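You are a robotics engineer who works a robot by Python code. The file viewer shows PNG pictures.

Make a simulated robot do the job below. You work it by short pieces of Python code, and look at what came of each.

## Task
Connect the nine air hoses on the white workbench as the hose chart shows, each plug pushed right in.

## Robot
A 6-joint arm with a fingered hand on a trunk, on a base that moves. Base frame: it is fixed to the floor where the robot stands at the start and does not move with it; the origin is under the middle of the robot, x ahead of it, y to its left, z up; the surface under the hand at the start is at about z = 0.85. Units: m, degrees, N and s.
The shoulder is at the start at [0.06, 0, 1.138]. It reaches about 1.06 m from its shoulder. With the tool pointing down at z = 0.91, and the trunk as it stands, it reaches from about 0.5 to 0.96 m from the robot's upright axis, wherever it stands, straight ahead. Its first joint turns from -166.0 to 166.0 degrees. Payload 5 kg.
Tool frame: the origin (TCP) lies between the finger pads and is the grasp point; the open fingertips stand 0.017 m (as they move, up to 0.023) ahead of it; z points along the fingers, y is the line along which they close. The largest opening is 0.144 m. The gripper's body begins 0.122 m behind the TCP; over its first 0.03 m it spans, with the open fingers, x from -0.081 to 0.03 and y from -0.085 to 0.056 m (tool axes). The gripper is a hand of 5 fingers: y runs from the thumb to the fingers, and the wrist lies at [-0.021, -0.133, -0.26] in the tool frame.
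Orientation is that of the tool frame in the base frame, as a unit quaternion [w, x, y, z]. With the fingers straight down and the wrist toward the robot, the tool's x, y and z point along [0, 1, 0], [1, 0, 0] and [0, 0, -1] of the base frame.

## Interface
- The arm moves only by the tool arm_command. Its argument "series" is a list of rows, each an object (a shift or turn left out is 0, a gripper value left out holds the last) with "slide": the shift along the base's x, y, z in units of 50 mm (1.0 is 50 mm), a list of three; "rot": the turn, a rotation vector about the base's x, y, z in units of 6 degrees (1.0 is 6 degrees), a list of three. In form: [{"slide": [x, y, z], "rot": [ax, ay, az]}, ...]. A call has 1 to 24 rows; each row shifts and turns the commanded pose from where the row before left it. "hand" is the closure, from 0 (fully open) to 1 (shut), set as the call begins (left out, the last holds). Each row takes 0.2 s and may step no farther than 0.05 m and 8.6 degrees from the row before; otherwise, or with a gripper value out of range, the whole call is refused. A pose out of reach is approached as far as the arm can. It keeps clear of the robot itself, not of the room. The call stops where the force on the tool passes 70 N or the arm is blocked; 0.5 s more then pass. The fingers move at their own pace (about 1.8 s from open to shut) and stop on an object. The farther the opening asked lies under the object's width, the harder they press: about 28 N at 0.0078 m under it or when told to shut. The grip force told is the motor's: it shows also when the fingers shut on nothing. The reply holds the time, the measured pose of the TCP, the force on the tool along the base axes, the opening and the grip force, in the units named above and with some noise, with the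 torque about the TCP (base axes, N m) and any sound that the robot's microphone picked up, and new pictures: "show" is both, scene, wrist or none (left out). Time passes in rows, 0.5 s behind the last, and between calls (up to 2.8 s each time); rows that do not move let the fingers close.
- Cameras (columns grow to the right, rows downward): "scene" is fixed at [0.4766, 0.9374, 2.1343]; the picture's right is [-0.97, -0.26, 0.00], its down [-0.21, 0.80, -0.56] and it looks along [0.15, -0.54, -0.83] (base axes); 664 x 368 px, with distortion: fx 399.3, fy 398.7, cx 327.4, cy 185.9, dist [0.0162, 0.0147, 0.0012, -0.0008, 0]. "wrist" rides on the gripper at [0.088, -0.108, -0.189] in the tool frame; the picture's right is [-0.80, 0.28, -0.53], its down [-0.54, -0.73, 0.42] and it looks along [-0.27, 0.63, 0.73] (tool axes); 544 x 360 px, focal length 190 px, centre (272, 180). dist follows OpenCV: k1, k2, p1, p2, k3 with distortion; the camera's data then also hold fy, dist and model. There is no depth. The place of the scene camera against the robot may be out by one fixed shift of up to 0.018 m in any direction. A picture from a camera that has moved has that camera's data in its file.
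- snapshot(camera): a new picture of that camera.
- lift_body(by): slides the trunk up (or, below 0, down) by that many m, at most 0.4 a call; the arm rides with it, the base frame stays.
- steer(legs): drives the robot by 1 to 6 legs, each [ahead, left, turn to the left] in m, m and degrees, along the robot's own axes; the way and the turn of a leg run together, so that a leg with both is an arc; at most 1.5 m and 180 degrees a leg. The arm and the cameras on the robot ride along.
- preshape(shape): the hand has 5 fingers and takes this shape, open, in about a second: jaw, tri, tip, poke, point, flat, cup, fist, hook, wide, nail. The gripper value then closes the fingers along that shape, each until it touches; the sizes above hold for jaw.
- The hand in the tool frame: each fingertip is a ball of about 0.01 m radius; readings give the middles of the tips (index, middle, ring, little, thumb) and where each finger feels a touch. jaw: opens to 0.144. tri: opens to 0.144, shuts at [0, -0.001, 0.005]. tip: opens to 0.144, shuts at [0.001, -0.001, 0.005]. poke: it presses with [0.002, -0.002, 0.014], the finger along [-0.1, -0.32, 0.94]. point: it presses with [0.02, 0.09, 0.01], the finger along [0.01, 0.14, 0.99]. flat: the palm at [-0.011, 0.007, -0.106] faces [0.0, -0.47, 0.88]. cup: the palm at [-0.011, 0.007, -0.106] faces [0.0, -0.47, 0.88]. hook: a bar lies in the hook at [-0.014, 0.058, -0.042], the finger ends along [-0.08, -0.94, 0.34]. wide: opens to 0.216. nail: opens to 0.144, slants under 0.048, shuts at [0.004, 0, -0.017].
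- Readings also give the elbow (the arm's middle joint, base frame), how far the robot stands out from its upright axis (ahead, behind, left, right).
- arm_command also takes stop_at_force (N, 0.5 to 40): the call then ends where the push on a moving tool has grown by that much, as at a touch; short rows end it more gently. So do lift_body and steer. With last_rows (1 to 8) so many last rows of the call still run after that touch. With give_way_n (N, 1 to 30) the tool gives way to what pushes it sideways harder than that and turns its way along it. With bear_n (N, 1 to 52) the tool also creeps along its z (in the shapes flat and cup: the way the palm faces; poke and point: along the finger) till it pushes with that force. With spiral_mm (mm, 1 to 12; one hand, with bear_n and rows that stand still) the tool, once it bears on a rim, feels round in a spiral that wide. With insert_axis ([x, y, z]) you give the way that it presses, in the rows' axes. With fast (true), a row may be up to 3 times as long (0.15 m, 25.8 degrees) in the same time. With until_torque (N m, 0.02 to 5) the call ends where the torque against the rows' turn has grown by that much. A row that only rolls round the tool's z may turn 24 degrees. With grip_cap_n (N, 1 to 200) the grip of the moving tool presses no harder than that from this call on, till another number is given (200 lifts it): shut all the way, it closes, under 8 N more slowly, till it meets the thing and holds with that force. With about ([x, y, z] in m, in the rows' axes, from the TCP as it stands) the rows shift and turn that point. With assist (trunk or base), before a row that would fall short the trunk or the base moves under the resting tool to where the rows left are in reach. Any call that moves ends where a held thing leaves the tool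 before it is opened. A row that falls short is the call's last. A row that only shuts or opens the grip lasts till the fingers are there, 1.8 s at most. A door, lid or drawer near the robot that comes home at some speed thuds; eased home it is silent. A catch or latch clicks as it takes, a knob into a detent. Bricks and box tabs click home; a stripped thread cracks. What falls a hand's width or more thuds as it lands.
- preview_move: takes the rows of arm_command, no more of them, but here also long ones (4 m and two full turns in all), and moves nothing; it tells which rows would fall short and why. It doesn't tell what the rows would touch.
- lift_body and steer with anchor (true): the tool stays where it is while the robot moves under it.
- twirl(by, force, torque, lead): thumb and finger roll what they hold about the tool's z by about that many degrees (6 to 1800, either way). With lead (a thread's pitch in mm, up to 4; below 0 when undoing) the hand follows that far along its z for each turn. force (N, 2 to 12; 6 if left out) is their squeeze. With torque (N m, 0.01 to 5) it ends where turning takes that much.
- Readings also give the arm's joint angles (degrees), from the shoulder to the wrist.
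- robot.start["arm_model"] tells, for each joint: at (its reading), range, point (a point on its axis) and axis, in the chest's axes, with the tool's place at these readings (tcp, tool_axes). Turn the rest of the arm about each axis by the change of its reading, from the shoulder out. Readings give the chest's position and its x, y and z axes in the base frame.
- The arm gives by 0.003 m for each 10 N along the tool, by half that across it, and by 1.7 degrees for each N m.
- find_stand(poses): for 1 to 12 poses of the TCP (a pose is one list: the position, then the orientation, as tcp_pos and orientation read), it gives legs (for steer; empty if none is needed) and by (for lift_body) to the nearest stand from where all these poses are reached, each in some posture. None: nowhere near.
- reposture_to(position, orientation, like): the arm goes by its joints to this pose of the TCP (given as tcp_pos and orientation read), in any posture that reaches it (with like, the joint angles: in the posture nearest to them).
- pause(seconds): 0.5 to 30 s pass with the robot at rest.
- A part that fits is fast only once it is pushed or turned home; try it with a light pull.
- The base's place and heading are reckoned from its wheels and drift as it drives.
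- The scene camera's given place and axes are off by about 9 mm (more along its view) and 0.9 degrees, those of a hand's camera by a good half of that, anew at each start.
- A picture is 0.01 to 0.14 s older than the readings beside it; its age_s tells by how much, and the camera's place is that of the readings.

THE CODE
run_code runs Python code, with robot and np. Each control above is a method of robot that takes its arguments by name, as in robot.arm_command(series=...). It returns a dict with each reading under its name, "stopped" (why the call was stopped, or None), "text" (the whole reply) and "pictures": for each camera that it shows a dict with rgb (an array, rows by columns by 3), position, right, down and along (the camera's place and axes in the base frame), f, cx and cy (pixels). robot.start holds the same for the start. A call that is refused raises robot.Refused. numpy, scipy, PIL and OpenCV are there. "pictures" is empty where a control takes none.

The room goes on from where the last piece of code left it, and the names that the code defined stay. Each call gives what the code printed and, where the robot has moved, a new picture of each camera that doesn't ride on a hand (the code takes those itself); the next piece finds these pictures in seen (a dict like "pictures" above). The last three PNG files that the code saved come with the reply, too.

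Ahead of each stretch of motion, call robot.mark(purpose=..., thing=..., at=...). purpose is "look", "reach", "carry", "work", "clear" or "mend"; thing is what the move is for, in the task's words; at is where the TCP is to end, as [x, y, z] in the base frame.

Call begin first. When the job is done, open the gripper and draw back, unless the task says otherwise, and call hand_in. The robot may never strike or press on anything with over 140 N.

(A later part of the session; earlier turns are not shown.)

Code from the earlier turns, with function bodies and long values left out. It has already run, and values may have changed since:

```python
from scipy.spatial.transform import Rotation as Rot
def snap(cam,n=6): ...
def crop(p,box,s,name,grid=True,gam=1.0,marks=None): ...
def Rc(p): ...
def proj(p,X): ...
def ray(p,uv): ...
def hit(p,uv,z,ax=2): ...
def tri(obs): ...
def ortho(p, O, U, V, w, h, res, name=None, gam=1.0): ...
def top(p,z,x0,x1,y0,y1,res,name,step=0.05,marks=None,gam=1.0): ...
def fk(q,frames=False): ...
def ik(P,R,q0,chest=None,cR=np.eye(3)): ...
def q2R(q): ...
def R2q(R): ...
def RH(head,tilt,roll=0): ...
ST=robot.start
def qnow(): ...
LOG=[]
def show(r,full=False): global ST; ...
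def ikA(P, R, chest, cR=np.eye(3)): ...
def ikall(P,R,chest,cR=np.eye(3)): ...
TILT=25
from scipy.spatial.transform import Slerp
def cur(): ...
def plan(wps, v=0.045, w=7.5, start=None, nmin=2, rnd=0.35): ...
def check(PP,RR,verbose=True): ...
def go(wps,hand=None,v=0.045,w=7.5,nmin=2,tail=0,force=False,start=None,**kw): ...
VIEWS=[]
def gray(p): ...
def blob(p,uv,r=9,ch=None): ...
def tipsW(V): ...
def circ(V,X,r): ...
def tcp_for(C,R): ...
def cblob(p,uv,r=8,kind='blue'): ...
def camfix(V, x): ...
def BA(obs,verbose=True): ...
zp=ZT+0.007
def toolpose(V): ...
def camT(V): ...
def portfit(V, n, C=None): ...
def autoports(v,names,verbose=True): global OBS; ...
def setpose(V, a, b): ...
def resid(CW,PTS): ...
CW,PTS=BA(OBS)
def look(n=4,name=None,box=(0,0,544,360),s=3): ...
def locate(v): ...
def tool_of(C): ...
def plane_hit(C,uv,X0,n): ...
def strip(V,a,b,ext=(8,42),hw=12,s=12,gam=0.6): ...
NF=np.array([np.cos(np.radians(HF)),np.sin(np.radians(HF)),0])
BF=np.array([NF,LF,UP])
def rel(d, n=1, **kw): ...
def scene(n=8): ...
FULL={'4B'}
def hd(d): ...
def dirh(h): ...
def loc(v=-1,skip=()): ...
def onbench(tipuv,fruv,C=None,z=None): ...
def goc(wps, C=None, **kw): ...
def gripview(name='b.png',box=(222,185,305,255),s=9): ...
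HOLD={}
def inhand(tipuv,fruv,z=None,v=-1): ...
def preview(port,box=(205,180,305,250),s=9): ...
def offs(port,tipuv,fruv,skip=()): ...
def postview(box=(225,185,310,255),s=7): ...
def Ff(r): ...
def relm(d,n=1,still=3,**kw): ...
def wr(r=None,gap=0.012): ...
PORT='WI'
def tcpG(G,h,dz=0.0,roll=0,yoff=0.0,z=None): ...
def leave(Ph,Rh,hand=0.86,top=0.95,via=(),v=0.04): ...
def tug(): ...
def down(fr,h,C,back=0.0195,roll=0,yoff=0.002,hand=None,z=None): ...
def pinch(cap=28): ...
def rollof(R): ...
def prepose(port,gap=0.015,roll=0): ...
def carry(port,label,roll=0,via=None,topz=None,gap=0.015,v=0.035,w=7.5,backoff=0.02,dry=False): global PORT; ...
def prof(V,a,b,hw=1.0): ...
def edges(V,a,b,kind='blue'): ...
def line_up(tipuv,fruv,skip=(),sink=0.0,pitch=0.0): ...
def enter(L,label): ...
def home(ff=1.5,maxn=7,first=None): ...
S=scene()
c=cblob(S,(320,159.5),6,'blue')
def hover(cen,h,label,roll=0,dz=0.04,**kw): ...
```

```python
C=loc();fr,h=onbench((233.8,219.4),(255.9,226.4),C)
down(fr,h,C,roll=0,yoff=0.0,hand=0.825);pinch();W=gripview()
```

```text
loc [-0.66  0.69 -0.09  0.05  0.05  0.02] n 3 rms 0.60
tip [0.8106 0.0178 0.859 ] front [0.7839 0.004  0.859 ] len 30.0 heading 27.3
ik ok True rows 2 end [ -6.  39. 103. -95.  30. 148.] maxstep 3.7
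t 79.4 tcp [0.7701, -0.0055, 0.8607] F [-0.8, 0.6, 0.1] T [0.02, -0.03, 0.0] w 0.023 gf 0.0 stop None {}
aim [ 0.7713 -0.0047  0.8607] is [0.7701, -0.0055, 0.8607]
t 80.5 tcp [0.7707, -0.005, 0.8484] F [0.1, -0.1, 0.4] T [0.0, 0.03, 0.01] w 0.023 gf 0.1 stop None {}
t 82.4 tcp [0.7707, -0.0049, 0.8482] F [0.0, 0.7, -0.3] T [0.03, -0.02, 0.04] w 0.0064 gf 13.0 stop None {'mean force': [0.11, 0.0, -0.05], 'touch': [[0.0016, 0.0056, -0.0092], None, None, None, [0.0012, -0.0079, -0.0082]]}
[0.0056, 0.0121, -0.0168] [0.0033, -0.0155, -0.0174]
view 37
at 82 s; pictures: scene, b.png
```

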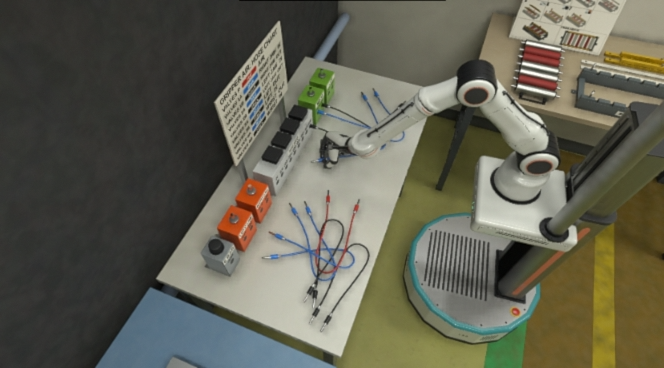

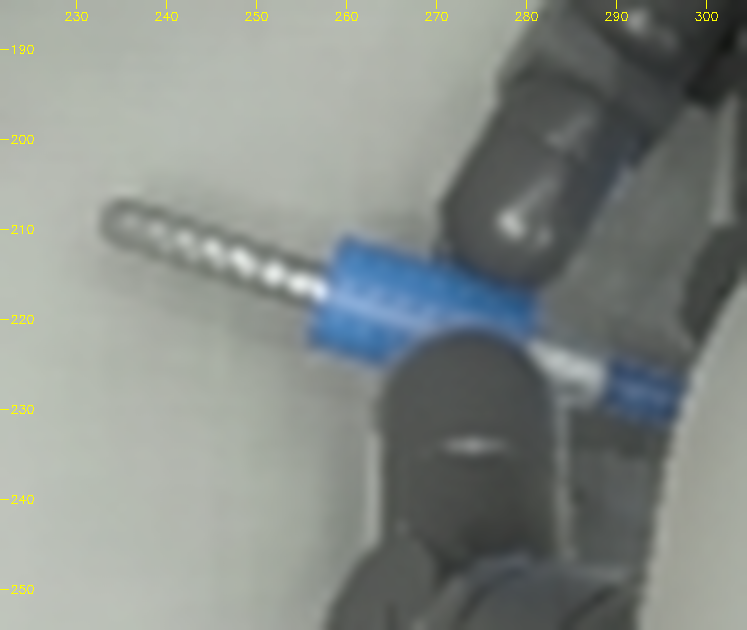

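```python
inhand((232.5,208.6),(257.8,217.0))
W=carry('4A','blue hose plug to VALVES 4A',roll=-18)
```

```text
loc [ 0.08  0.14 -0.05  0.01 -0.01 -0.  ] n 3 rms 0.22
tipT [ 0.0471 -0.0046  0.0098] frT [ 0.0198 -0.004  -0.003 ] len 30.2 head 28.5
ik ok True rows 8 end [-11.  54.  77. -92.  80. 131.] maxstep 10.5
t 84.5 tcp [0.7962, -0.0851, 0.9004] F [-0.3, -0.4, -0.1] T [0.02, -0.02, 0.01] w 0.0063 gf 12.1 stop None {'touch': [[0.0024, 0.0058, -0.0088], None, None, None, [0.0028, -0.0083, -0.0085]]}
[0.0056, 0.0121, -0.0168] [0.0033, -0.0155, -0.0174]
view 38
at 85 s; pictures: scene, b.png
```

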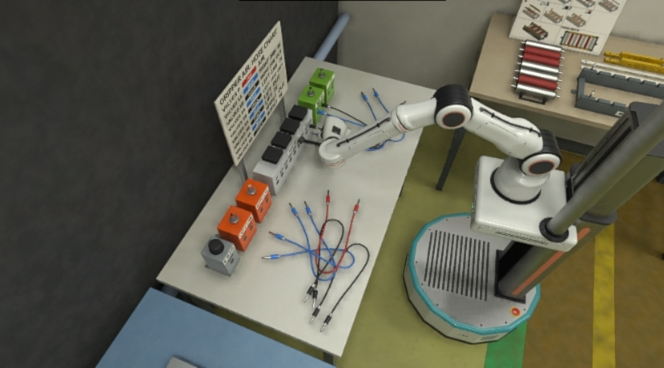

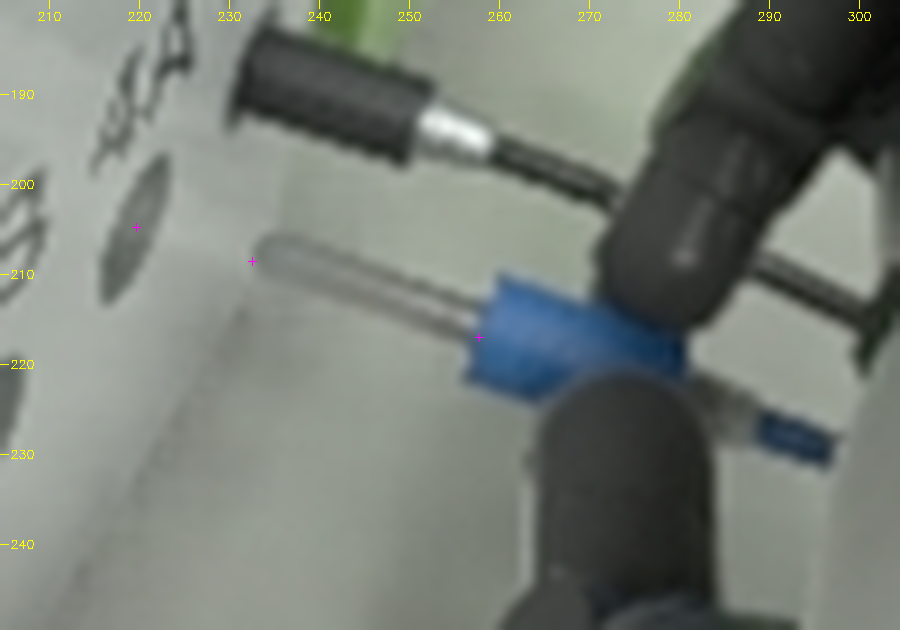

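```python
L=line_up((232.7,207.0),(257.9,216.3),sink=0.001)
r=enter(L,'blue hose plug into VALVES 4A');W=postview()
```

```text
loc [ 0.17  0.   -0.38 -0.01 -0.    0.01] n 3 rms 0.44
tip-port [-15.4  -2.7   0.6] turn [0.  0.4 1.8]
ik ok True rows 2 end [-11.  54.  76. -92.  78. 130.] maxstep 0.9
t 85.3 tcp [0.8094, -0.0857, 0.9021] F [-0.2, 0.0, -0.1] T [-0.01, -0.02, 0.01] w 0.0066 gf 12.3 stop None {'touch': [[0.0022, 0.0049, -0.0084], None, None, None, [0.0017, -0.0085, -0.01]]}
t 86.6 tcp [0.8207, -0.0862, 0.8989] F [-1.5, -0.1, -0.6] T [0.04, -0.03, -0.02] w 0.007 gf 14.0 stop None {'touch': [[0.0028, 0.0067, -0.0089], None, None, None, [0.0016, -0.0085, -0.0107]]}
F [-1.5 -0.3 -0.6] M at hole [ 0.04 -0.04 -0.02] r [45.2  5.9 10.7]
view 39
at 87 s; pictures: scene, b.png
```

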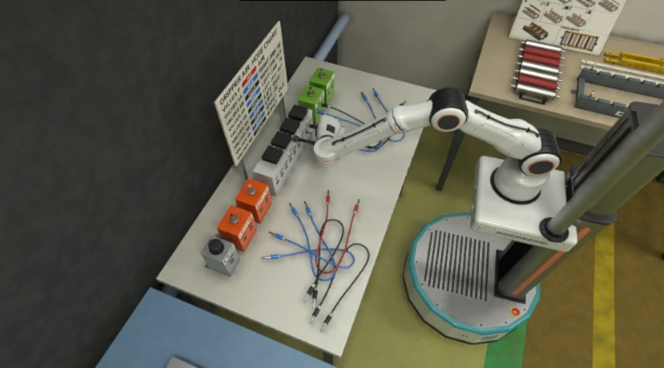

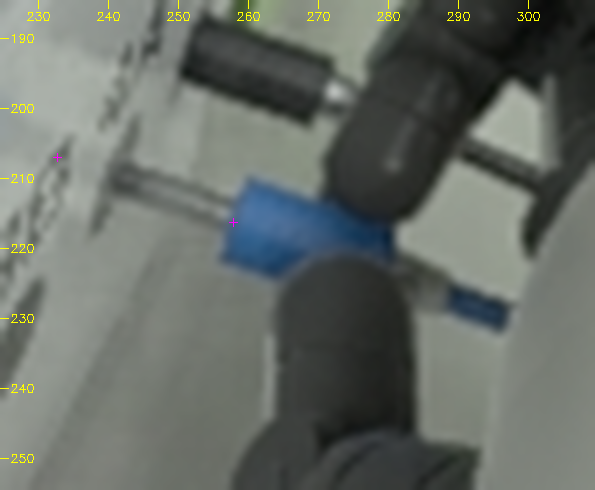

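```python
r=rel([5,0.3,0.5],3,hand=1.0,grip_cap_n=30);wr()
```

```text
t 87.6 tcp [0.8253, -0.0871, 0.9008] F [-3.2, 0.0, -0.8] T [-0.03, -0.04, 0.03] w 0.0063 gf 27.7 stop None {'touch': [[0.0023, 0.0061, -0.0089], None, None, None, [0.0012, -0.0077, -0.0089]]}
F [-3.2 -0.4 -0.8] M at hole [-0.02 -0.05  0.02] r [40.5  6.3  8.8]
at 88 s; pictures: scene
```

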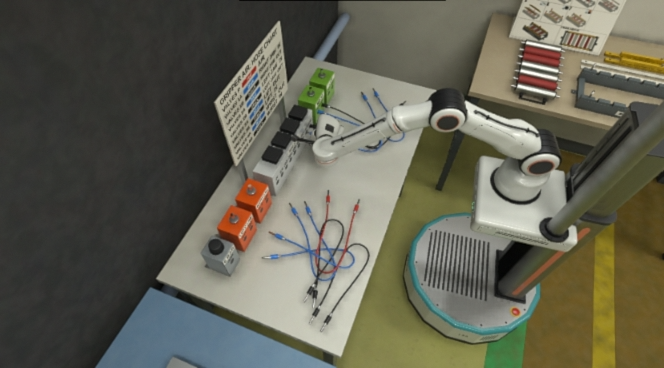

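```python
CAP=[30]
def home(ff=1.2,maxn=7,first=None):
    snapd=False
    for i in range(maxn):
        F,M=wr();kw={}
        dl=np.clip(-M[2]/0.075,-2.0,2.0);du=np.clip(M[1]/0.075,-2.0,2.0)
        step=float(np.clip((22+F[0])/1.8,2.5,9))
        if ST['finger_force']<24: CAP[0]+=1;kw=dict(hand=1.0,grip_cap_n=CAP[0]);step=min(step,5)
        if i==0 and first is not None: dl,du=first;step=6
        elif -F[0]<7 and not kw: dl+=ff;ff=0
        P0=cur()[0]
        r=rel([step,dl,du],3 if step>4.5 else 2,**kw)
        adv=NF@(cur()[0]-P0)*1000;print('   step %.1f %.1f %.1f adv %.1f'%(step,dl,du,adv))
        if r['stopped']: print('STOP');break
        if 'snap' in str(r.get('heard')): snapd=True;break
        if Ff(r)[0]<-17.5 and adv<2: print('JAM');break
    F,M=wr()
    if snapd and F[0]>-10:
        rel([(13+F[0])/2.5,0,0],1);wr()
    return snapd
def finish(**kw):
    ok=home(**kw)
    if ok:
        F=tug()
        if F[0]>2.5: FULL.add(PORT)
    W=postview(s=5);return ok
finish()
S=scene();top(S,zp,0.42,0.92,-0.52,0.12,0.0007,'a.png')
```

```text
F [-3.2 -0.4 -0.8] M at hole [-0.02 -0.05  0.02] r [40.5  6.3  8.8]
t 88.4 tcp [0.8318, -0.0878, 0.9001] F [-11.7, 0.8, 1.4] T [0.0, -0.14, 0.03] w 0.0064 gf 28.4 stop None {'touch': [[0.0023, 0.0055, -0.0095], None, None, None, [0.0013, -0.0076, -0.0086]]}
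   step 9.0 0.9 -0.6 adv 6.5
F [-11.7  -0.5   1.4] M at hole [ 0.    0.02 -0.03] r [34.   6.2  9.5]
t 89.4 tcp [0.8389, -0.0879, 0.9007] F [-11.0, 0.6, 1.9] T [0.04, -0.07, 0.01] w 0.0067 gf 28.1 stop None {'touch': [[0.0022, 0.0067, -0.0103], None, None, None, [0.0001, -0.0077, -0.0102]]}
   step 5.7 0.4 0.3 adv 7.1
F [-11.   -0.6   1.9] M at hole [ 0.03  0.08 -0.03] r [26.9  5.6  8.9]
t 90.5 tcp [0.8386, -0.0904, 0.8999] F [-20.3, -1.4, 0.2] T [0.02, -0.62, -0.65] w 0.0067 gf 27.4 stop None {'touch': [[0.0189, 0.0026, -0.0078], None, None, None, [0.007, -0.0094, -0.0088]], 'heard': 'snap'}
   step 6.1 0.5 1.1 adv -0.0
F [-20.   -3.6   0.2] M at hole [ 0.05 -0.41 -0.71] r [26.9  8.1  9.7]
t 91.5 tcp [0.8392, -0.0893, 0.9019] F [10.4, 0.0, 0.9] T [-0.01, 0.08, -0.14] w 0.006 gf 28.0 stop None {'touch': [[0.0097, 0.005, -0.0066], None, None, None, [0.0043, -0.0096, -0.0088]]}
pull [10.3  1.1  0.9]
view 40
at 92 s; pictures: scene, b.png, a.png
```

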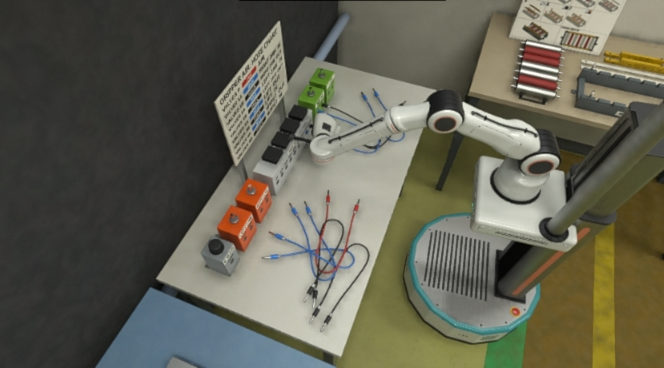

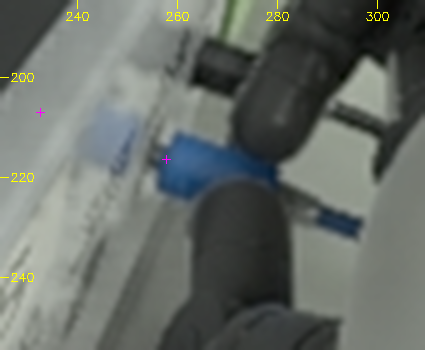

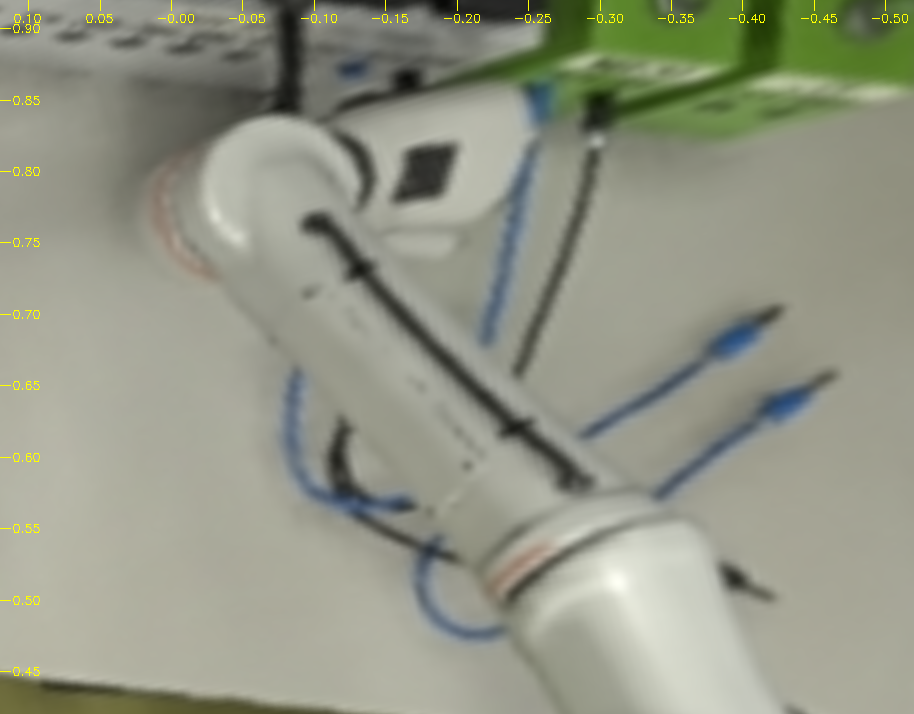

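```python
W=VIEWS[-1];C=camfix(W,CW)
mk=proj(C,[PTS['4A'],PTS['4B'],PTS['3B'],PTS['4A']-0.026*NF,PTS['4B']-0.026*NF]);print(mk)
crop(W,(230,180,305,250),13,'b.png',gam=0.7,marks=mk)
print([ (l['t'],l['tcp_pos'],l['orientation'],l['fingertips'][0],l['fingertips'][4]) for l in LOG[-4:]])
```

```text
[[255.3092 216.7302]
 [264.8128 197.4886]
 [242.7073 242.6221]
 [277.0983 224.6617]
 [283.8722 204.2133]]
[(88.4, [0.8318, -0.0878, 0.9001], [0.161, 0.965, -0.015, 0.207], [0.0056, 0.0121, -0.0168], [0.0033, -0.0155, -0.0174]), (89.4, [0.8389, -0.0879, 0.9007], [0.161, 0.965, -0.015, 0.207], [0.0056, 0.0121, -0.0168], [0.0009, -0.0163, -0.0179]), (90.5, [0.8386, -0.0904, 0.8999], [0.162, 0.963, -0.028, 0.213], [0.0142, 0.0115, -0.0162], [0.0055, -0.0177, -0.0168]), (91.5, [0.8392, -0.0893, 0.9019], [0.162, 0.964, -0.012, 0.21], [0.007, 0.0117, -0.017], [0.0048, -0.0157, -0.0172])]
at 92 s; pictures: b.png
```

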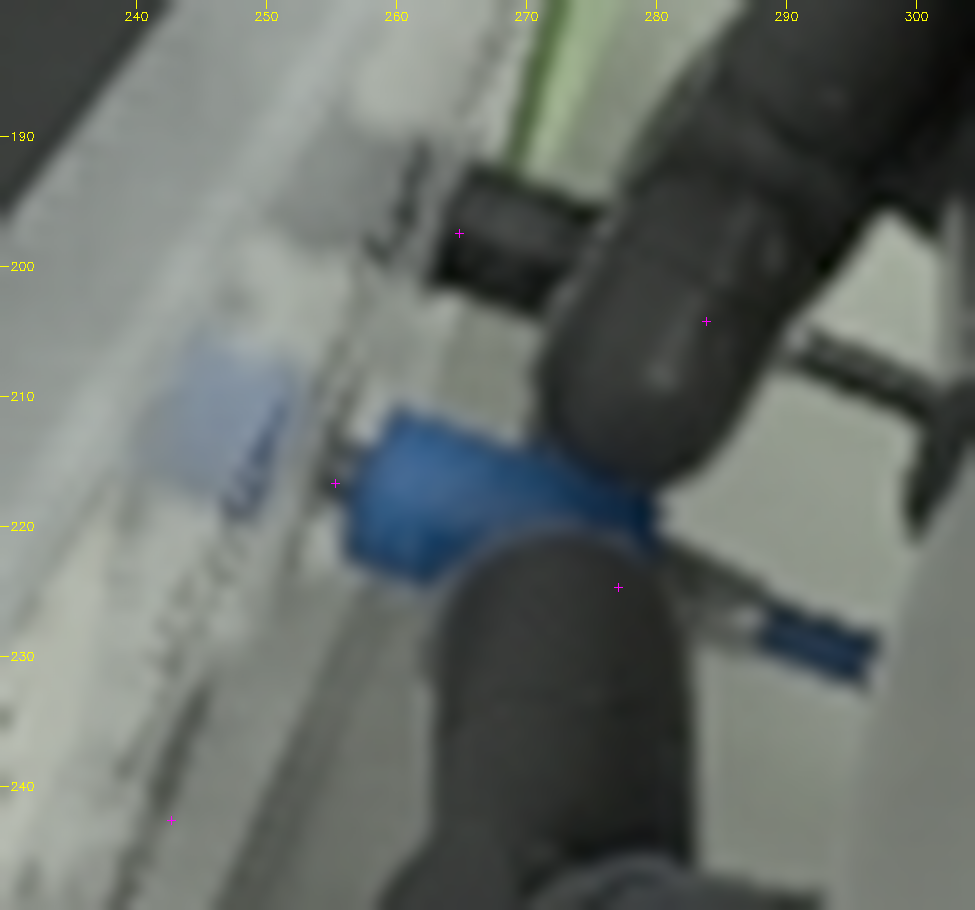

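```python
robot.mark(purpose='work',thing='blue hose plug into VALVES 4A',at=[0.843,-0.088,0.90])
r=rel([8,1.2,0],3);wr();print(r['fingertips'][0],r['fingertips'][4])
W=look();crop(W,(230,180,305,250),9,'b.png',gam=0.7)
```

```text
t 93.0 tcp [0.8422, -0.0885, 0.902] F [-4.8, 1.9, 2.1] T [0.01, -0.07, -0.12] w 0.0063 gf 27.8 stop None {'touch': [[0.0007, 0.0043, -0.0074], None, None, None, [-0.0003, -0.0093, -0.0106]]}
F [-5.   1.4  2.1] M at hole [ 0.02  0.02 -0.18] r [23.6  5.8  7.6]
[0.0055, 0.0115, -0.0155] [0.0008, -0.0166, -0.0178]
view 41
at 93 s; pictures: scene, b.png
```

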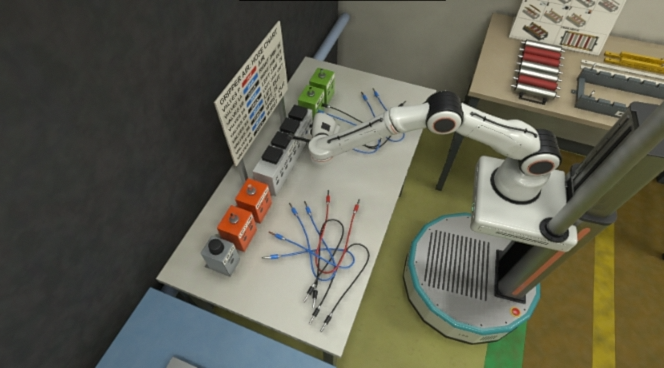

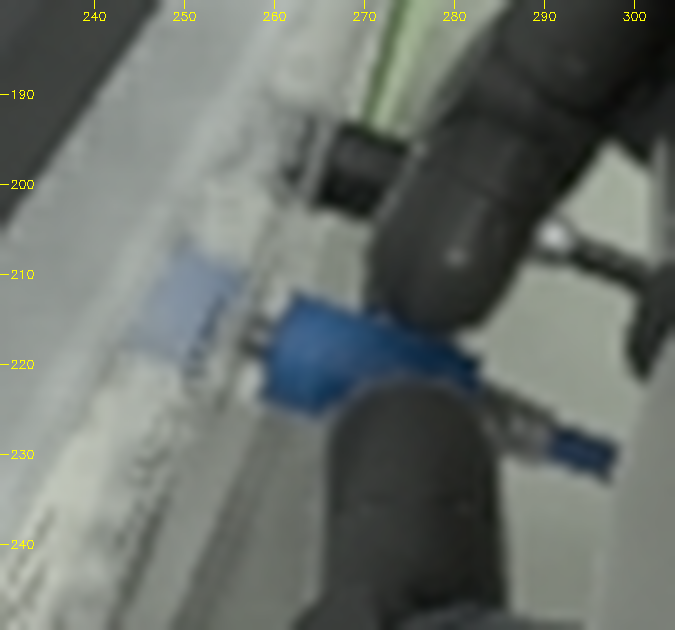

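```python
r=rel([5,2.2,0.3],3);wr();print(r['fingertips'][0],r['fingertips'][4])
W=look();crop(W,(230,180,305,250),9,'b.png',gam=0.7)
```

```text
t 93.8 tcp [0.8448, -0.0892, 0.9023] F [-9.7, -0.1, 3.4] T [0.04, -0.08, -0.13] w 0.0058 gf 28.0 stop None {'touch': [[-0.0003, 0.0047, -0.0077], None, None, None, [-0.0027, -0.0089, -0.0116]]}
F [-9.6 -1.2  3.4] M at hole [ 0.02  0.07 -0.17] r [20.9  6.2  7.3]
[0.0055, 0.0115, -0.0155] [-0.0011, -0.0151, -0.0187]
view 42
at 94 s; pictures: scene, b.png
```

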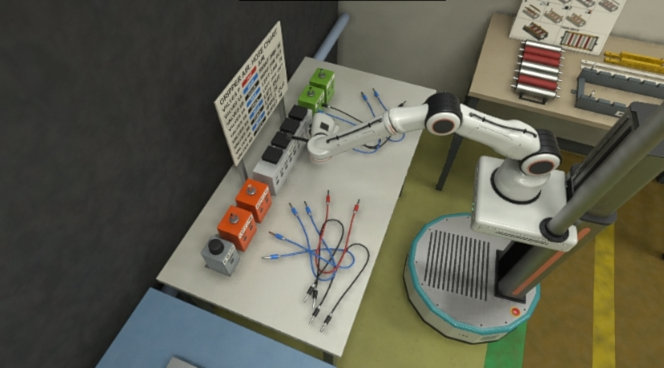

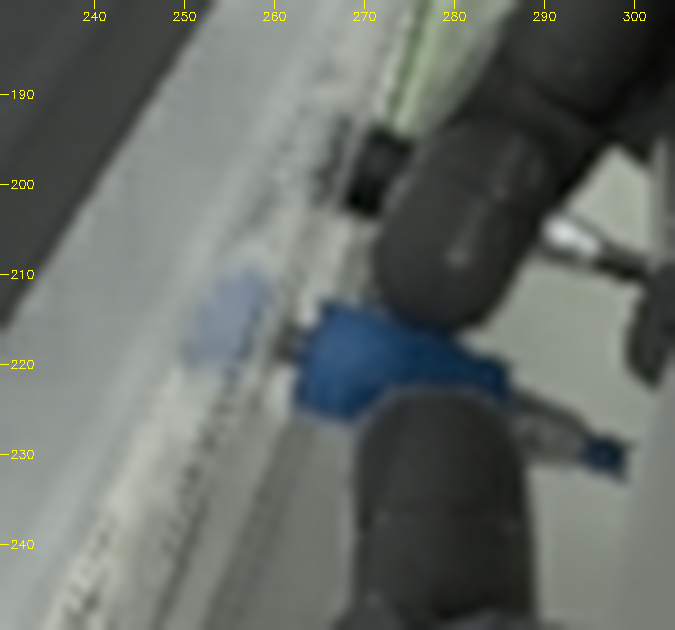

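```python
r=rel([5,1.8,1.0],3);wr();print(r['fingertips'][0],r['fingertips'][4])
W=look();crop(W,(230,180,305,250),9,'b.png',gam=0.7)
```

```text
t 94.9 tcp [0.8491, -0.0887, 0.902] F [-8.6, -3.2, 1.2] T [0.03, -0.08, -0.11] w 0.0063 gf 27.5 stop None {'touch': [[0.0008, 0.0054, -0.0079], None, None, None, [-0.0052, -0.0083, -0.0133]]}
F [-8.2 -4.1  1.2] M at hole [ 0.    0.01 -0.08] r [16.7  5.2  7.6]
[0.0047, 0.0118, -0.0152] [-0.0042, -0.0146, -0.0186]
view 43
at 95 s; pictures: scene, b.png
```

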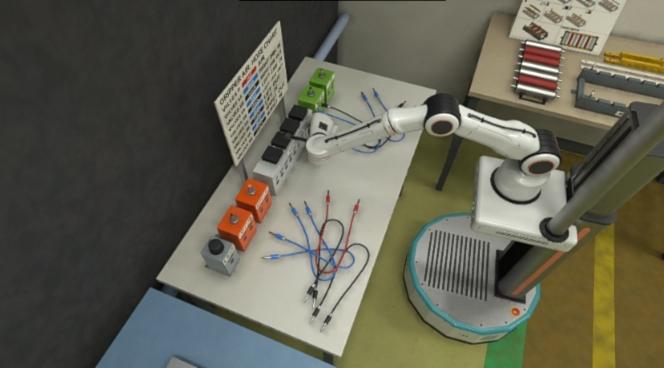

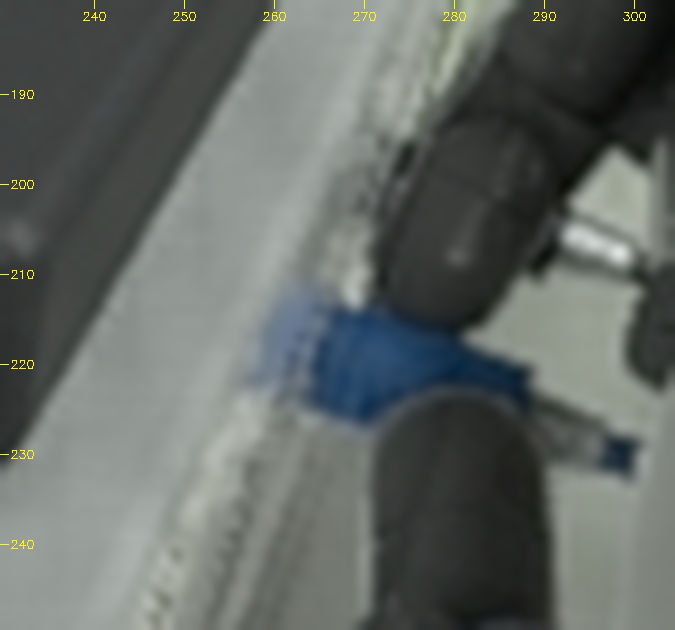

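```python
r=rel([4,0,0],2);wr();print(r['fingertips'][0],r['fingertips'][4])
W=look();crop(W,(230,180,305,250),9,'b.png',gam=0.7)
```

```text
t 95.6 tcp [0.85, -0.0899, 0.9014] F [-15.7, -3.2, 1.2] T [0.04, -0.13, -0.14] w 0.0067 gf 28.0 stop None {'touch': [[0.001, 0.0058, -0.008], None, None, None, [-0.0059, -0.008, -0.0128]]}
F [-15.3  -4.9   1.2] M at hole [ 0.01  0.02 -0.16] r [15.7  6.3  8.2]
[0.0047, 0.0118, -0.0152] [-0.0042, -0.0147, -0.0203]
view 44
at 96 s; pictures: scene, b.png
```

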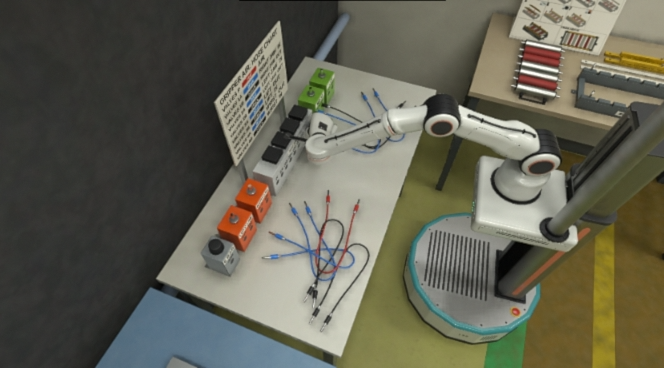

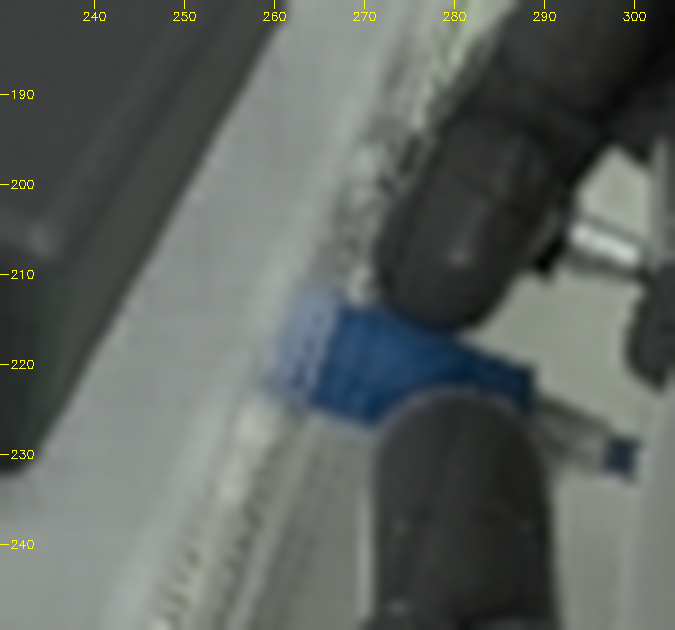

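```python
def tug(target=4.0):
    F=Ff(ST);d=(-F[0]+target)/2.1
    r=rel([-d,np.clip(F[1]/2.5,-1.5,1.5)-0.1*(-F[0]),-0.04*(-F[0])],2 if d>4 else 1);F=Ff(r);print('pull',np.round(F,1));return F
F=tug(4.0)
W=look();a=crop(W,(230,180,305,250),7,'a.png',gam=0.7)
C0=locate(0)
for nm,t_,f_ in [('c',(253.6,264.2),(248,256.3)),('d',(242,278.2),(236,270.3))]:
    t_=hit(C0,t_,zp);f_=hit(C0,f_,zp);print(nm,t_,f_,hd(t_-f_))
print(hit(C0,(245.3,252),zp),hit(C0,(233.2,266.3),zp))
```

```text
t 96.3 tcp [0.8497, -0.0902, 0.9015] F [3.1, -1.0, 3.0] T [0.01, -0.02, -0.14] w 0.0067 gf 28.1 stop None {'touch': [[0.0008, 0.006, -0.0077], None, None, None, [-0.005, -0.0073, -0.0142]]}
pull [ 3.2 -0.7  3. ]
view 45
loc [ 0.09  0.12  0.04  0.02 -0.01  0.06] n 11 rms 0.40
c [ 0.4974 -0.4238  0.859 ] [ 0.5099 -0.398   0.859 ] -115.9184670900326
d [ 0.4499 -0.4045  0.859 ] [ 0.4611 -0.3791  0.859 ] -113.89297763240172
[ 0.5173 -0.385   0.859 ] [ 0.4671 -0.3669  0.859 ]
at 96 s; pictures: scene, a.png
```

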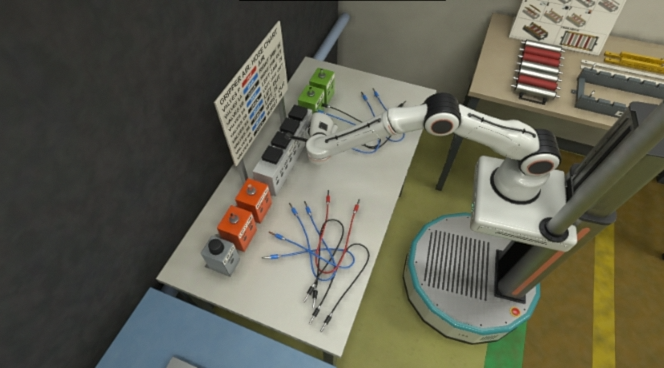

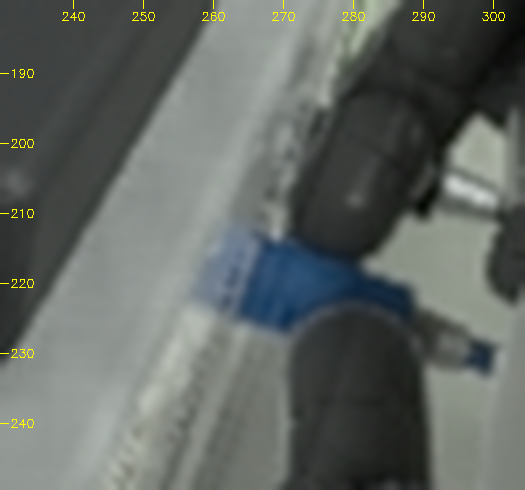

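```python
FULL.add('4A')
via=[(np.array([0.76,-0.12,0.96]),RH(-25,TILT,-14)),(np.array([0.58,-0.32,0.95]),RH(-95,TILT,-7))]
W=hover([0.5173,-0.385],-115,'black hose for 3B and LIFT IN, first plug',roll=-6,hand=0.895,via=via,v=0.045)
print(ST['joint angles'])
S=scene();top(S,zp,0.36,0.92,-0.56,0.06,0.0006,'a.png')
```

```text
ik ok True rows 17 end [ 27.  67.  49. -75. 139. 134.] maxstep 6.0
t 102.8 tcp [0.5156, -0.3796, 0.8875] F [0.3, 0.1, 0.9] T [0.0, 0.03, -0.01] w 0.0157 gf 0.0 stop None {}
view 46
[26.7, 66.6, 0.0, 48.8, -75.4, 139.0, 133.6]
at 103 s; pictures: scene, b.png, a.png
```

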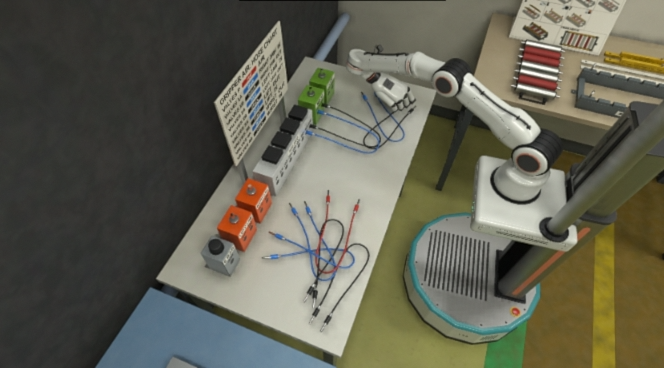

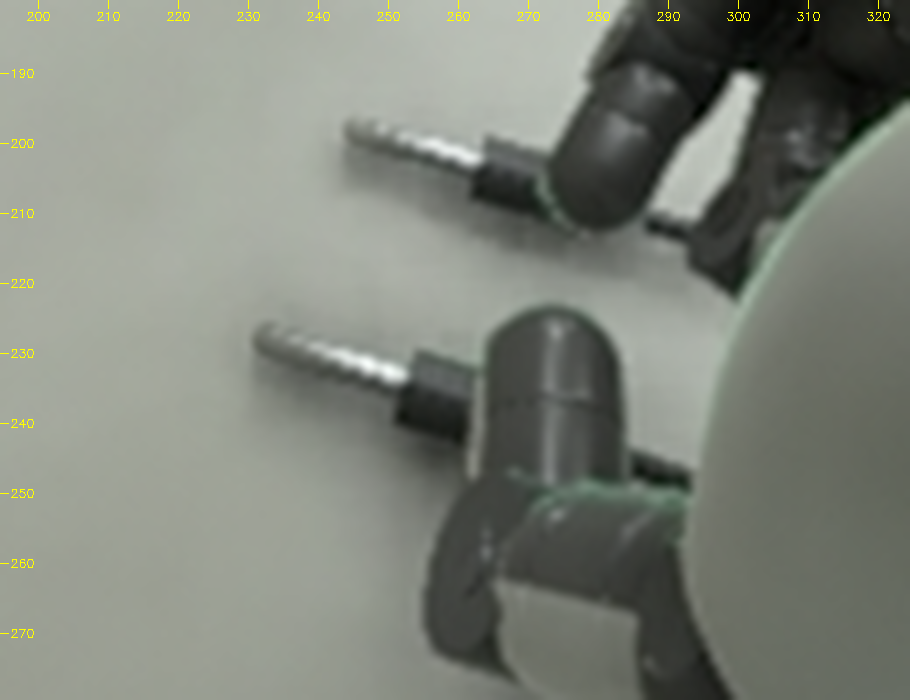

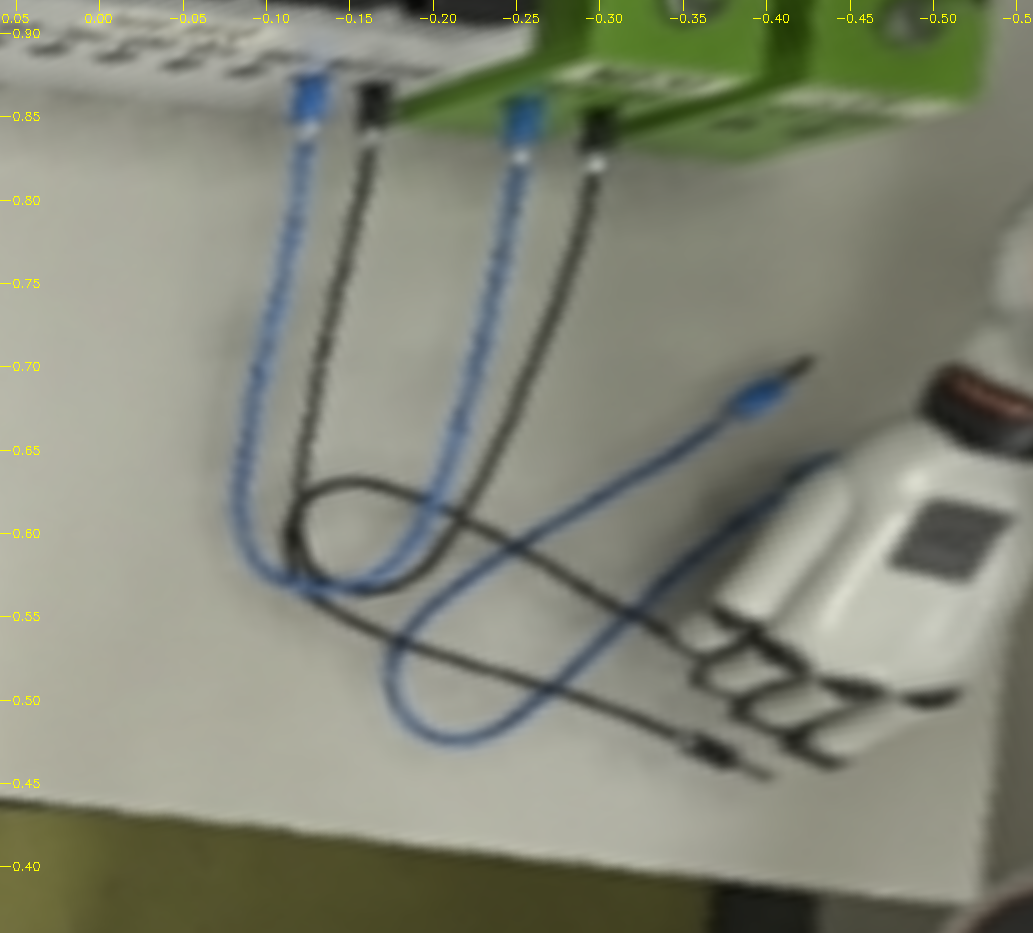

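```python
C=loc();fr,h=onbench((230.3,227.4),(252.5,234.6),C)
down(fr,h,C,roll=-5,yoff=0.0005,hand=0.825);pinch();W=gripview()
```

```text
tip [ 0.5022 -0.4261  0.859 ] front [ 0.5136 -0.3988  0.859 ] len 29.6 heading -112.8
ik ok True rows 3 end [ 27.  68.  50. -71. 131. 139.] maxstep 4.0
t 103.9 tcp [0.5146, -0.3845, 0.8619] F [0.7, -0.1, 0.6] T [0.0, -0.02, 0.02] w 0.0222 gf 0.1 stop None {}
aim [ 0.5172 -0.3838  0.8609] is [0.5146, -0.3845, 0.8619]
t 105.0 tcp [0.5138, -0.3869, 0.8485] F [-0.4, -0.3, -0.2] T [0.02, -0.02, 0.06] w 0.0222 gf 0.1 stop None {}
t 106.9 tcp [0.5142, -0.3867, 0.8482] F [0.0, 0.9, 0.3] T [0.04, -0.01, -0.02] w 0.0074 gf 12.5 stop None {'mean force': [0.05, -0.15, 0.0], 'touch': [[0.0023, 0.0058, -0.0119], None, None, None, [0.0023, -0.0076, -0.0115]]}
[0.0041, 0.0126, -0.0162] [0.0028, -0.0152, -0.0176]
view 47
at 107 s; pictures: scene, b.png
```

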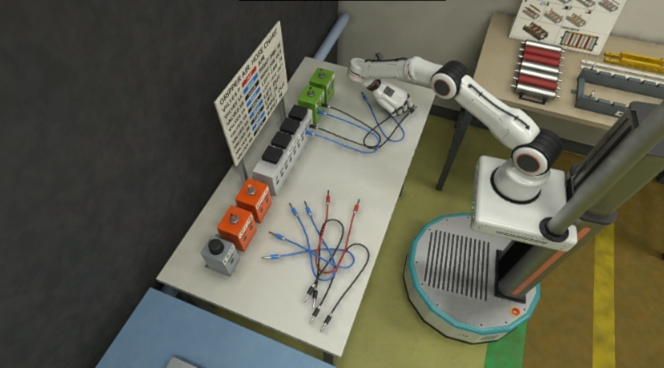

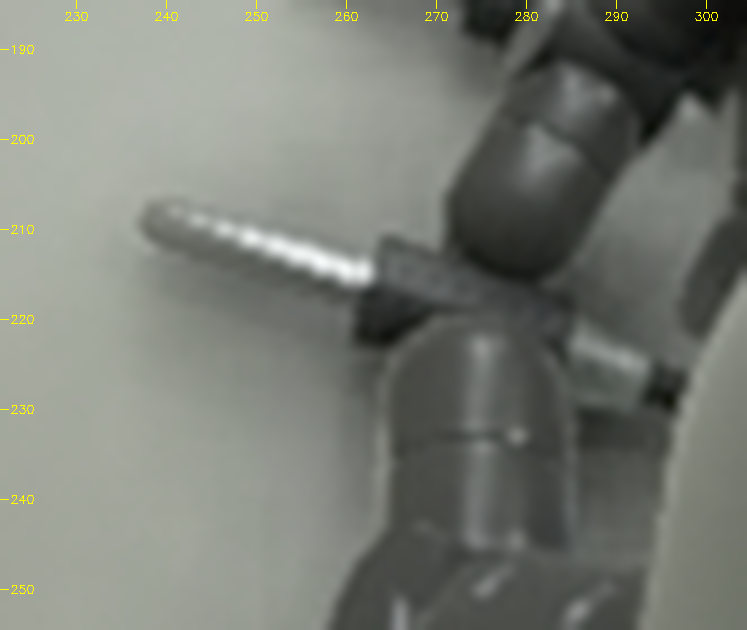

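```python
inhand((236.8,208.7),(262.4,216.6))
P,R=cur()
robot.mark(purpose='carry',thing='black hose plug to VALVES 3B',at=[0.845,-0.05,0.90])
r=go([(P+[0,0,0.008],R),(P+[0,-0.005,0.025],R),(np.array([0.55,-0.47,0.895]),RH(-95,TILT,-5)),(np.array([0.62,-0.51,0.92]),RH(-70,TILT,-5))],v=0.035)
S=scene();top(S,zp,0.36,0.92,-0.6,0.06,0.0007,'a.png')
```

```text
tipT [ 0.0431 -0.0032  0.0074] frT [ 0.0156 -0.0018 -0.0051] len 30.3 head -109.9
ik ok True rows 8 end [ 27.  67.  44. -79. 106. 117.] maxstep 7.0
t 109.1 tcp [0.6213, -0.5085, 0.9178] F [0.3, 0.4, -0.2] T [-0.1, -0.04, 0.02] w 0.0051 gf 13.2 stop None {'touch': [[0.0009, 0.0072, -0.0078], None, None, None, [-0.0018, -0.0069, -0.0084]]}
at 109 s; pictures: scene, a.png
```

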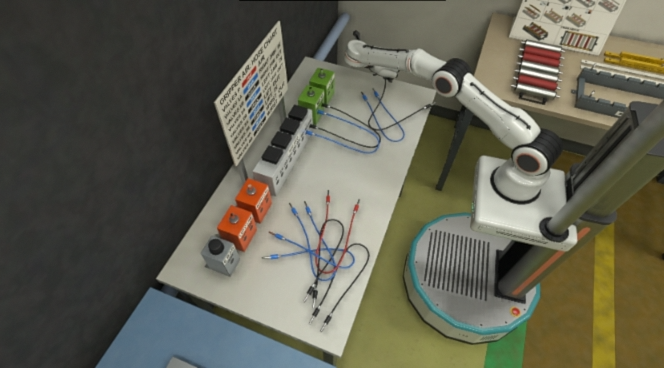

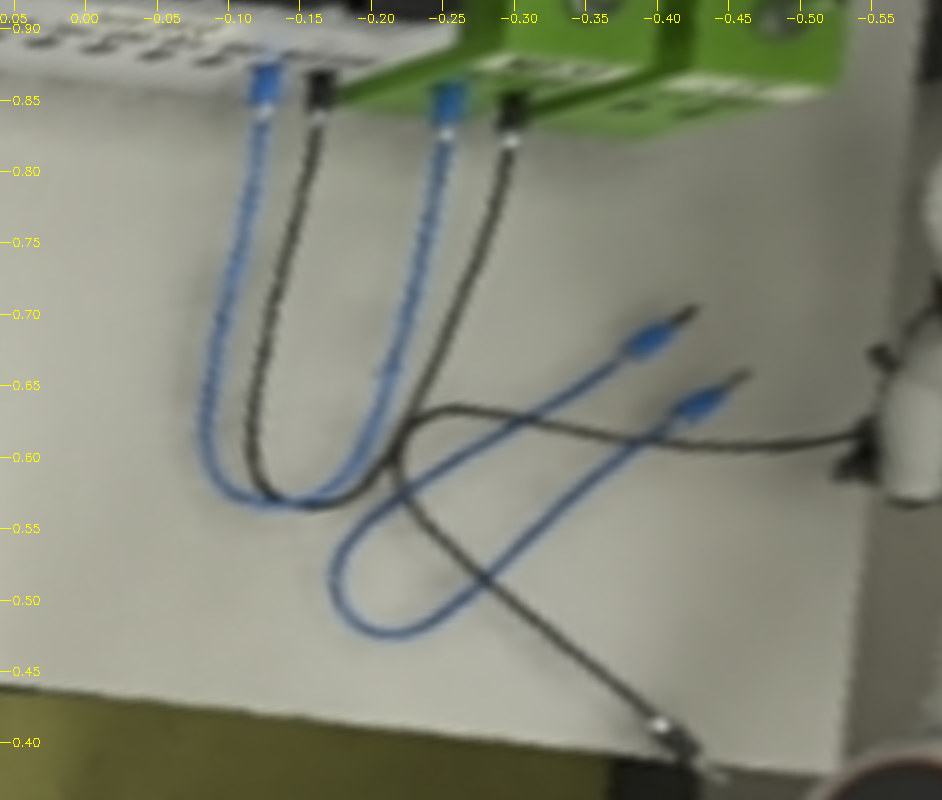

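```python
HOLD['C']=camfix(look(),CW)
def carry(port,label,roll=0,via=None,topz=None,gap=0.015,v=0.035,w=7.5,backoff=0.02,dry=False,lift=True,sink=0.0015):
    global PORT
    PORT=port
    Pg,Rg=prepose(port,gap,roll);Pg=Pg+sink*(Rg@HOLD['n']);P,R=tool_of(HOLD['C']);sl=Slerp([0,1],Rot.from_matrix([R,Rg]))
    Pa=Pg-backoff*NF
    wps=[(P+[0,0,0.008],R),(P+[0,0,0.028],R)] if lift else []
    if via is not None:
        for Q,f in via: wps.append((np.array(Q),sl(f).as_matrix() if np.isscalar(f) else f))
    elif topz:
        for f,g in((0.15,0.2),(0.8,0.85)):
            Q=P+(Pa-P)*f;Q[2]=topz;wps.append((Q,sl(g).as_matrix()))
    wps+=[(Pa+[0,0,0.012 if (topz or via) else 0.002],Rg),(Pg,Rg)]
    if dry:
        rows,PP,RR=plan(wps,v,w,start=(P,R));return check(PP,RR)
    robot.mark(purpose='carry',thing=label,at=[float(x) for x in Pg+(gap+0.03)*NF])
    r=goc(wps,HOLD['C'],v=v,w=w)
    print(r['fingertips'][0],r['fingertips'][4])
    return preview(port)
W=carry('3B','black hose plug to VALVES 3B',roll=-24,lift=False,sink=0.003,via=[([0.69,-0.40,0.945],0.35),([0.72,-0.15,0.955],0.8),([0.745,-0.05,0.93],0.97)],v=0.04)
S=scene();top(S,zp,0.36,0.92,-0.56,0.1,0.0008,'a.png')
```

```text
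view 48
ik ok True rows 15 end [-16.  60.  68. -96.  93. 125.] maxstep 8.1
t 113.1 tcp [0.8032, -0.0456, 0.9032] F [0.3, -0.8, 0.1] T [0.02, -0.03, 0.02] w 0.0063 gf 12.8 stop None {'touch': [[0.001, 0.0067, -0.0076], None, None, None, [-0.001, -0.0073, -0.0083]]}
[0.005, 0.0132, -0.0146] [0.0035, -0.0153, -0.0178]
view 49
at 113 s; pictures: scene, b.png, a.png
```

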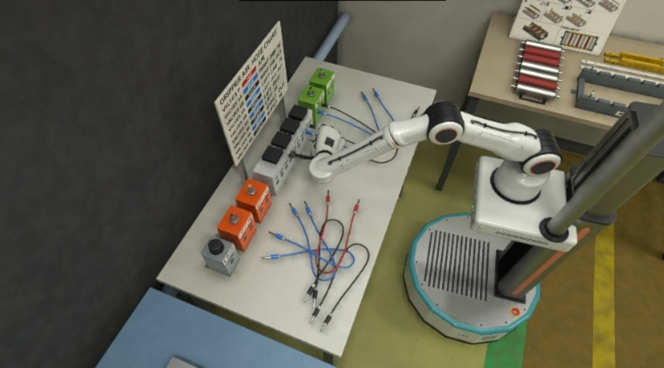

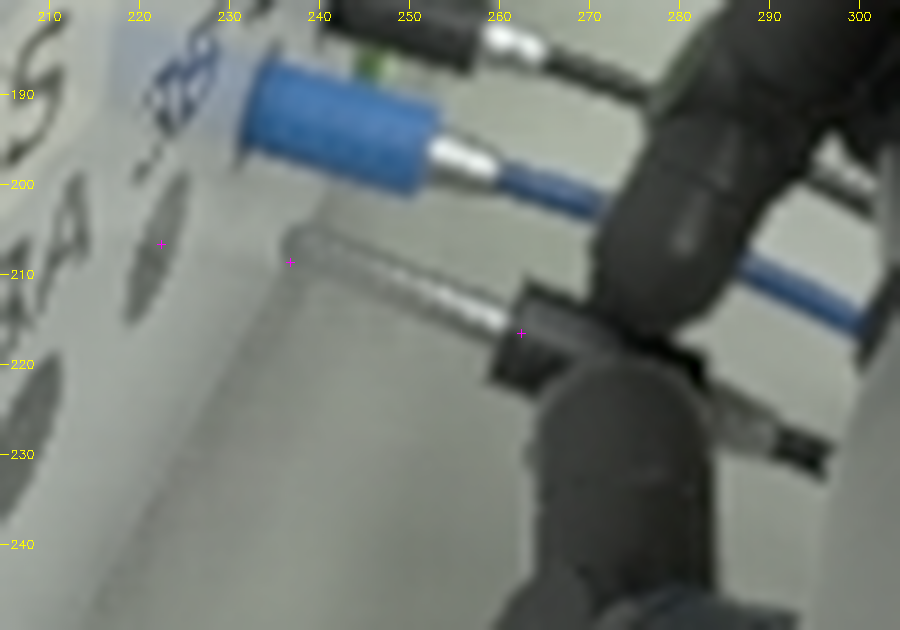

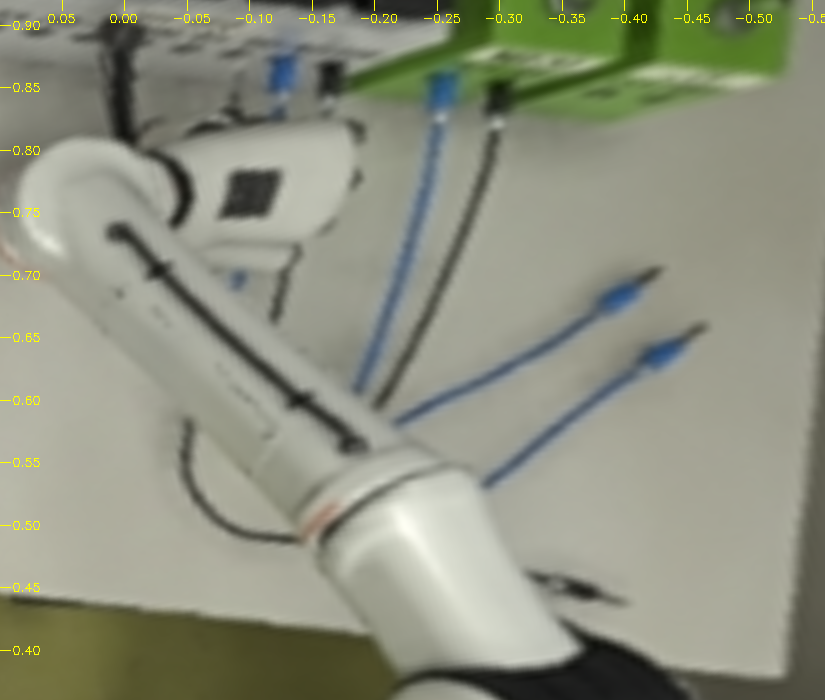

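```python
NT=np.array([np.sin(np.radians(TILT)),0,-np.cos(np.radians(TILT))])
def line_up(tipuv,fruv,skip=(),up=0.0091,pitch=0.0):
    C=loc(skip=skip);P,R=tool_of(C);n=R@NT;X0=P+up*n
    tip=plane_hit(C,tipuv,X0+n*0.03*np.sin(np.radians(pitch)),n);fr=plane_hit(C,fruv,X0,n);u=(tip-fr)/np.linalg.norm(tip-fr);ln=np.linalg.norm(tip-fr)
    tip=fr+u*0.030
    ax=np.cross(u,NF);dR=Rot.from_rotvec(ax/np.linalg.norm(ax)*np.arcsin(np.linalg.norm(ax)))
    print('tip-port',np.round(BF@(tip-PTS[PORT])*1000,1),'turn',np.round(BF@dR.as_rotvec(degrees=True),1),'len %.1f'%(ln*1000),'frT',R.T@(fr-P))
    Rn=dR.as_matrix()@R;Pn=PTS[PORT]-0.004*NF-dR.apply(tip-P)
    HOLD['uv']=np.array([tipuv,fruv]);HOLD['tip2']=R.T@(tip-P)
    return Pn,Rn,C
L=line_up((235.6,206.3),(261.0,216.6))
r=enter(L,'black hose plug into VALVES 3B');W=postview(s=6)
```

```text
loc [ 0.32 -0.24 -0.1  -0.03 -0.02 -0.  ] n 2 rms 0.64
tip-port [-15.8  -4.4   2.8] turn [-0.   2.   5.8] len 31.7 frT [ 0.0162 -0.0012 -0.0025]
ik ok True rows 2 end [-15.  59.  71. -97.  86. 125.] maxstep 3.3
t 114.2 tcp [0.8159, -0.045, 0.9031] F [0.2, 0.0, 0.0] T [-0.02, 0.0, 0.02] w 0.0063 gf 12.8 stop None {'touch': [[0.0018, 0.0057, -0.0082], None, None, None, [-0.0009, -0.0065, -0.0074]]}
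t 115.4 tcp [0.8196, -0.0458, 0.9021] F [-0.4, -0.1, -0.1] T [0.06, 0.02, -0.02] w 0.0066 gf 17.9 stop stopped in row 3: the force on the tool changed by as much as was asked; the commanded pose now lies on the row's line, as far along as the tool got {'touch': [[0.0012, 0.0066, -0.0099], None, None, None, [0.0014, -0.0067, -0.0106]]}
F [-0.4 -0.1 -0.1] M at hole [ 0.06  0.02 -0.01] r [50.6  4.   7.9]
view 50
at 116 s; pictures: scene, b.png
```

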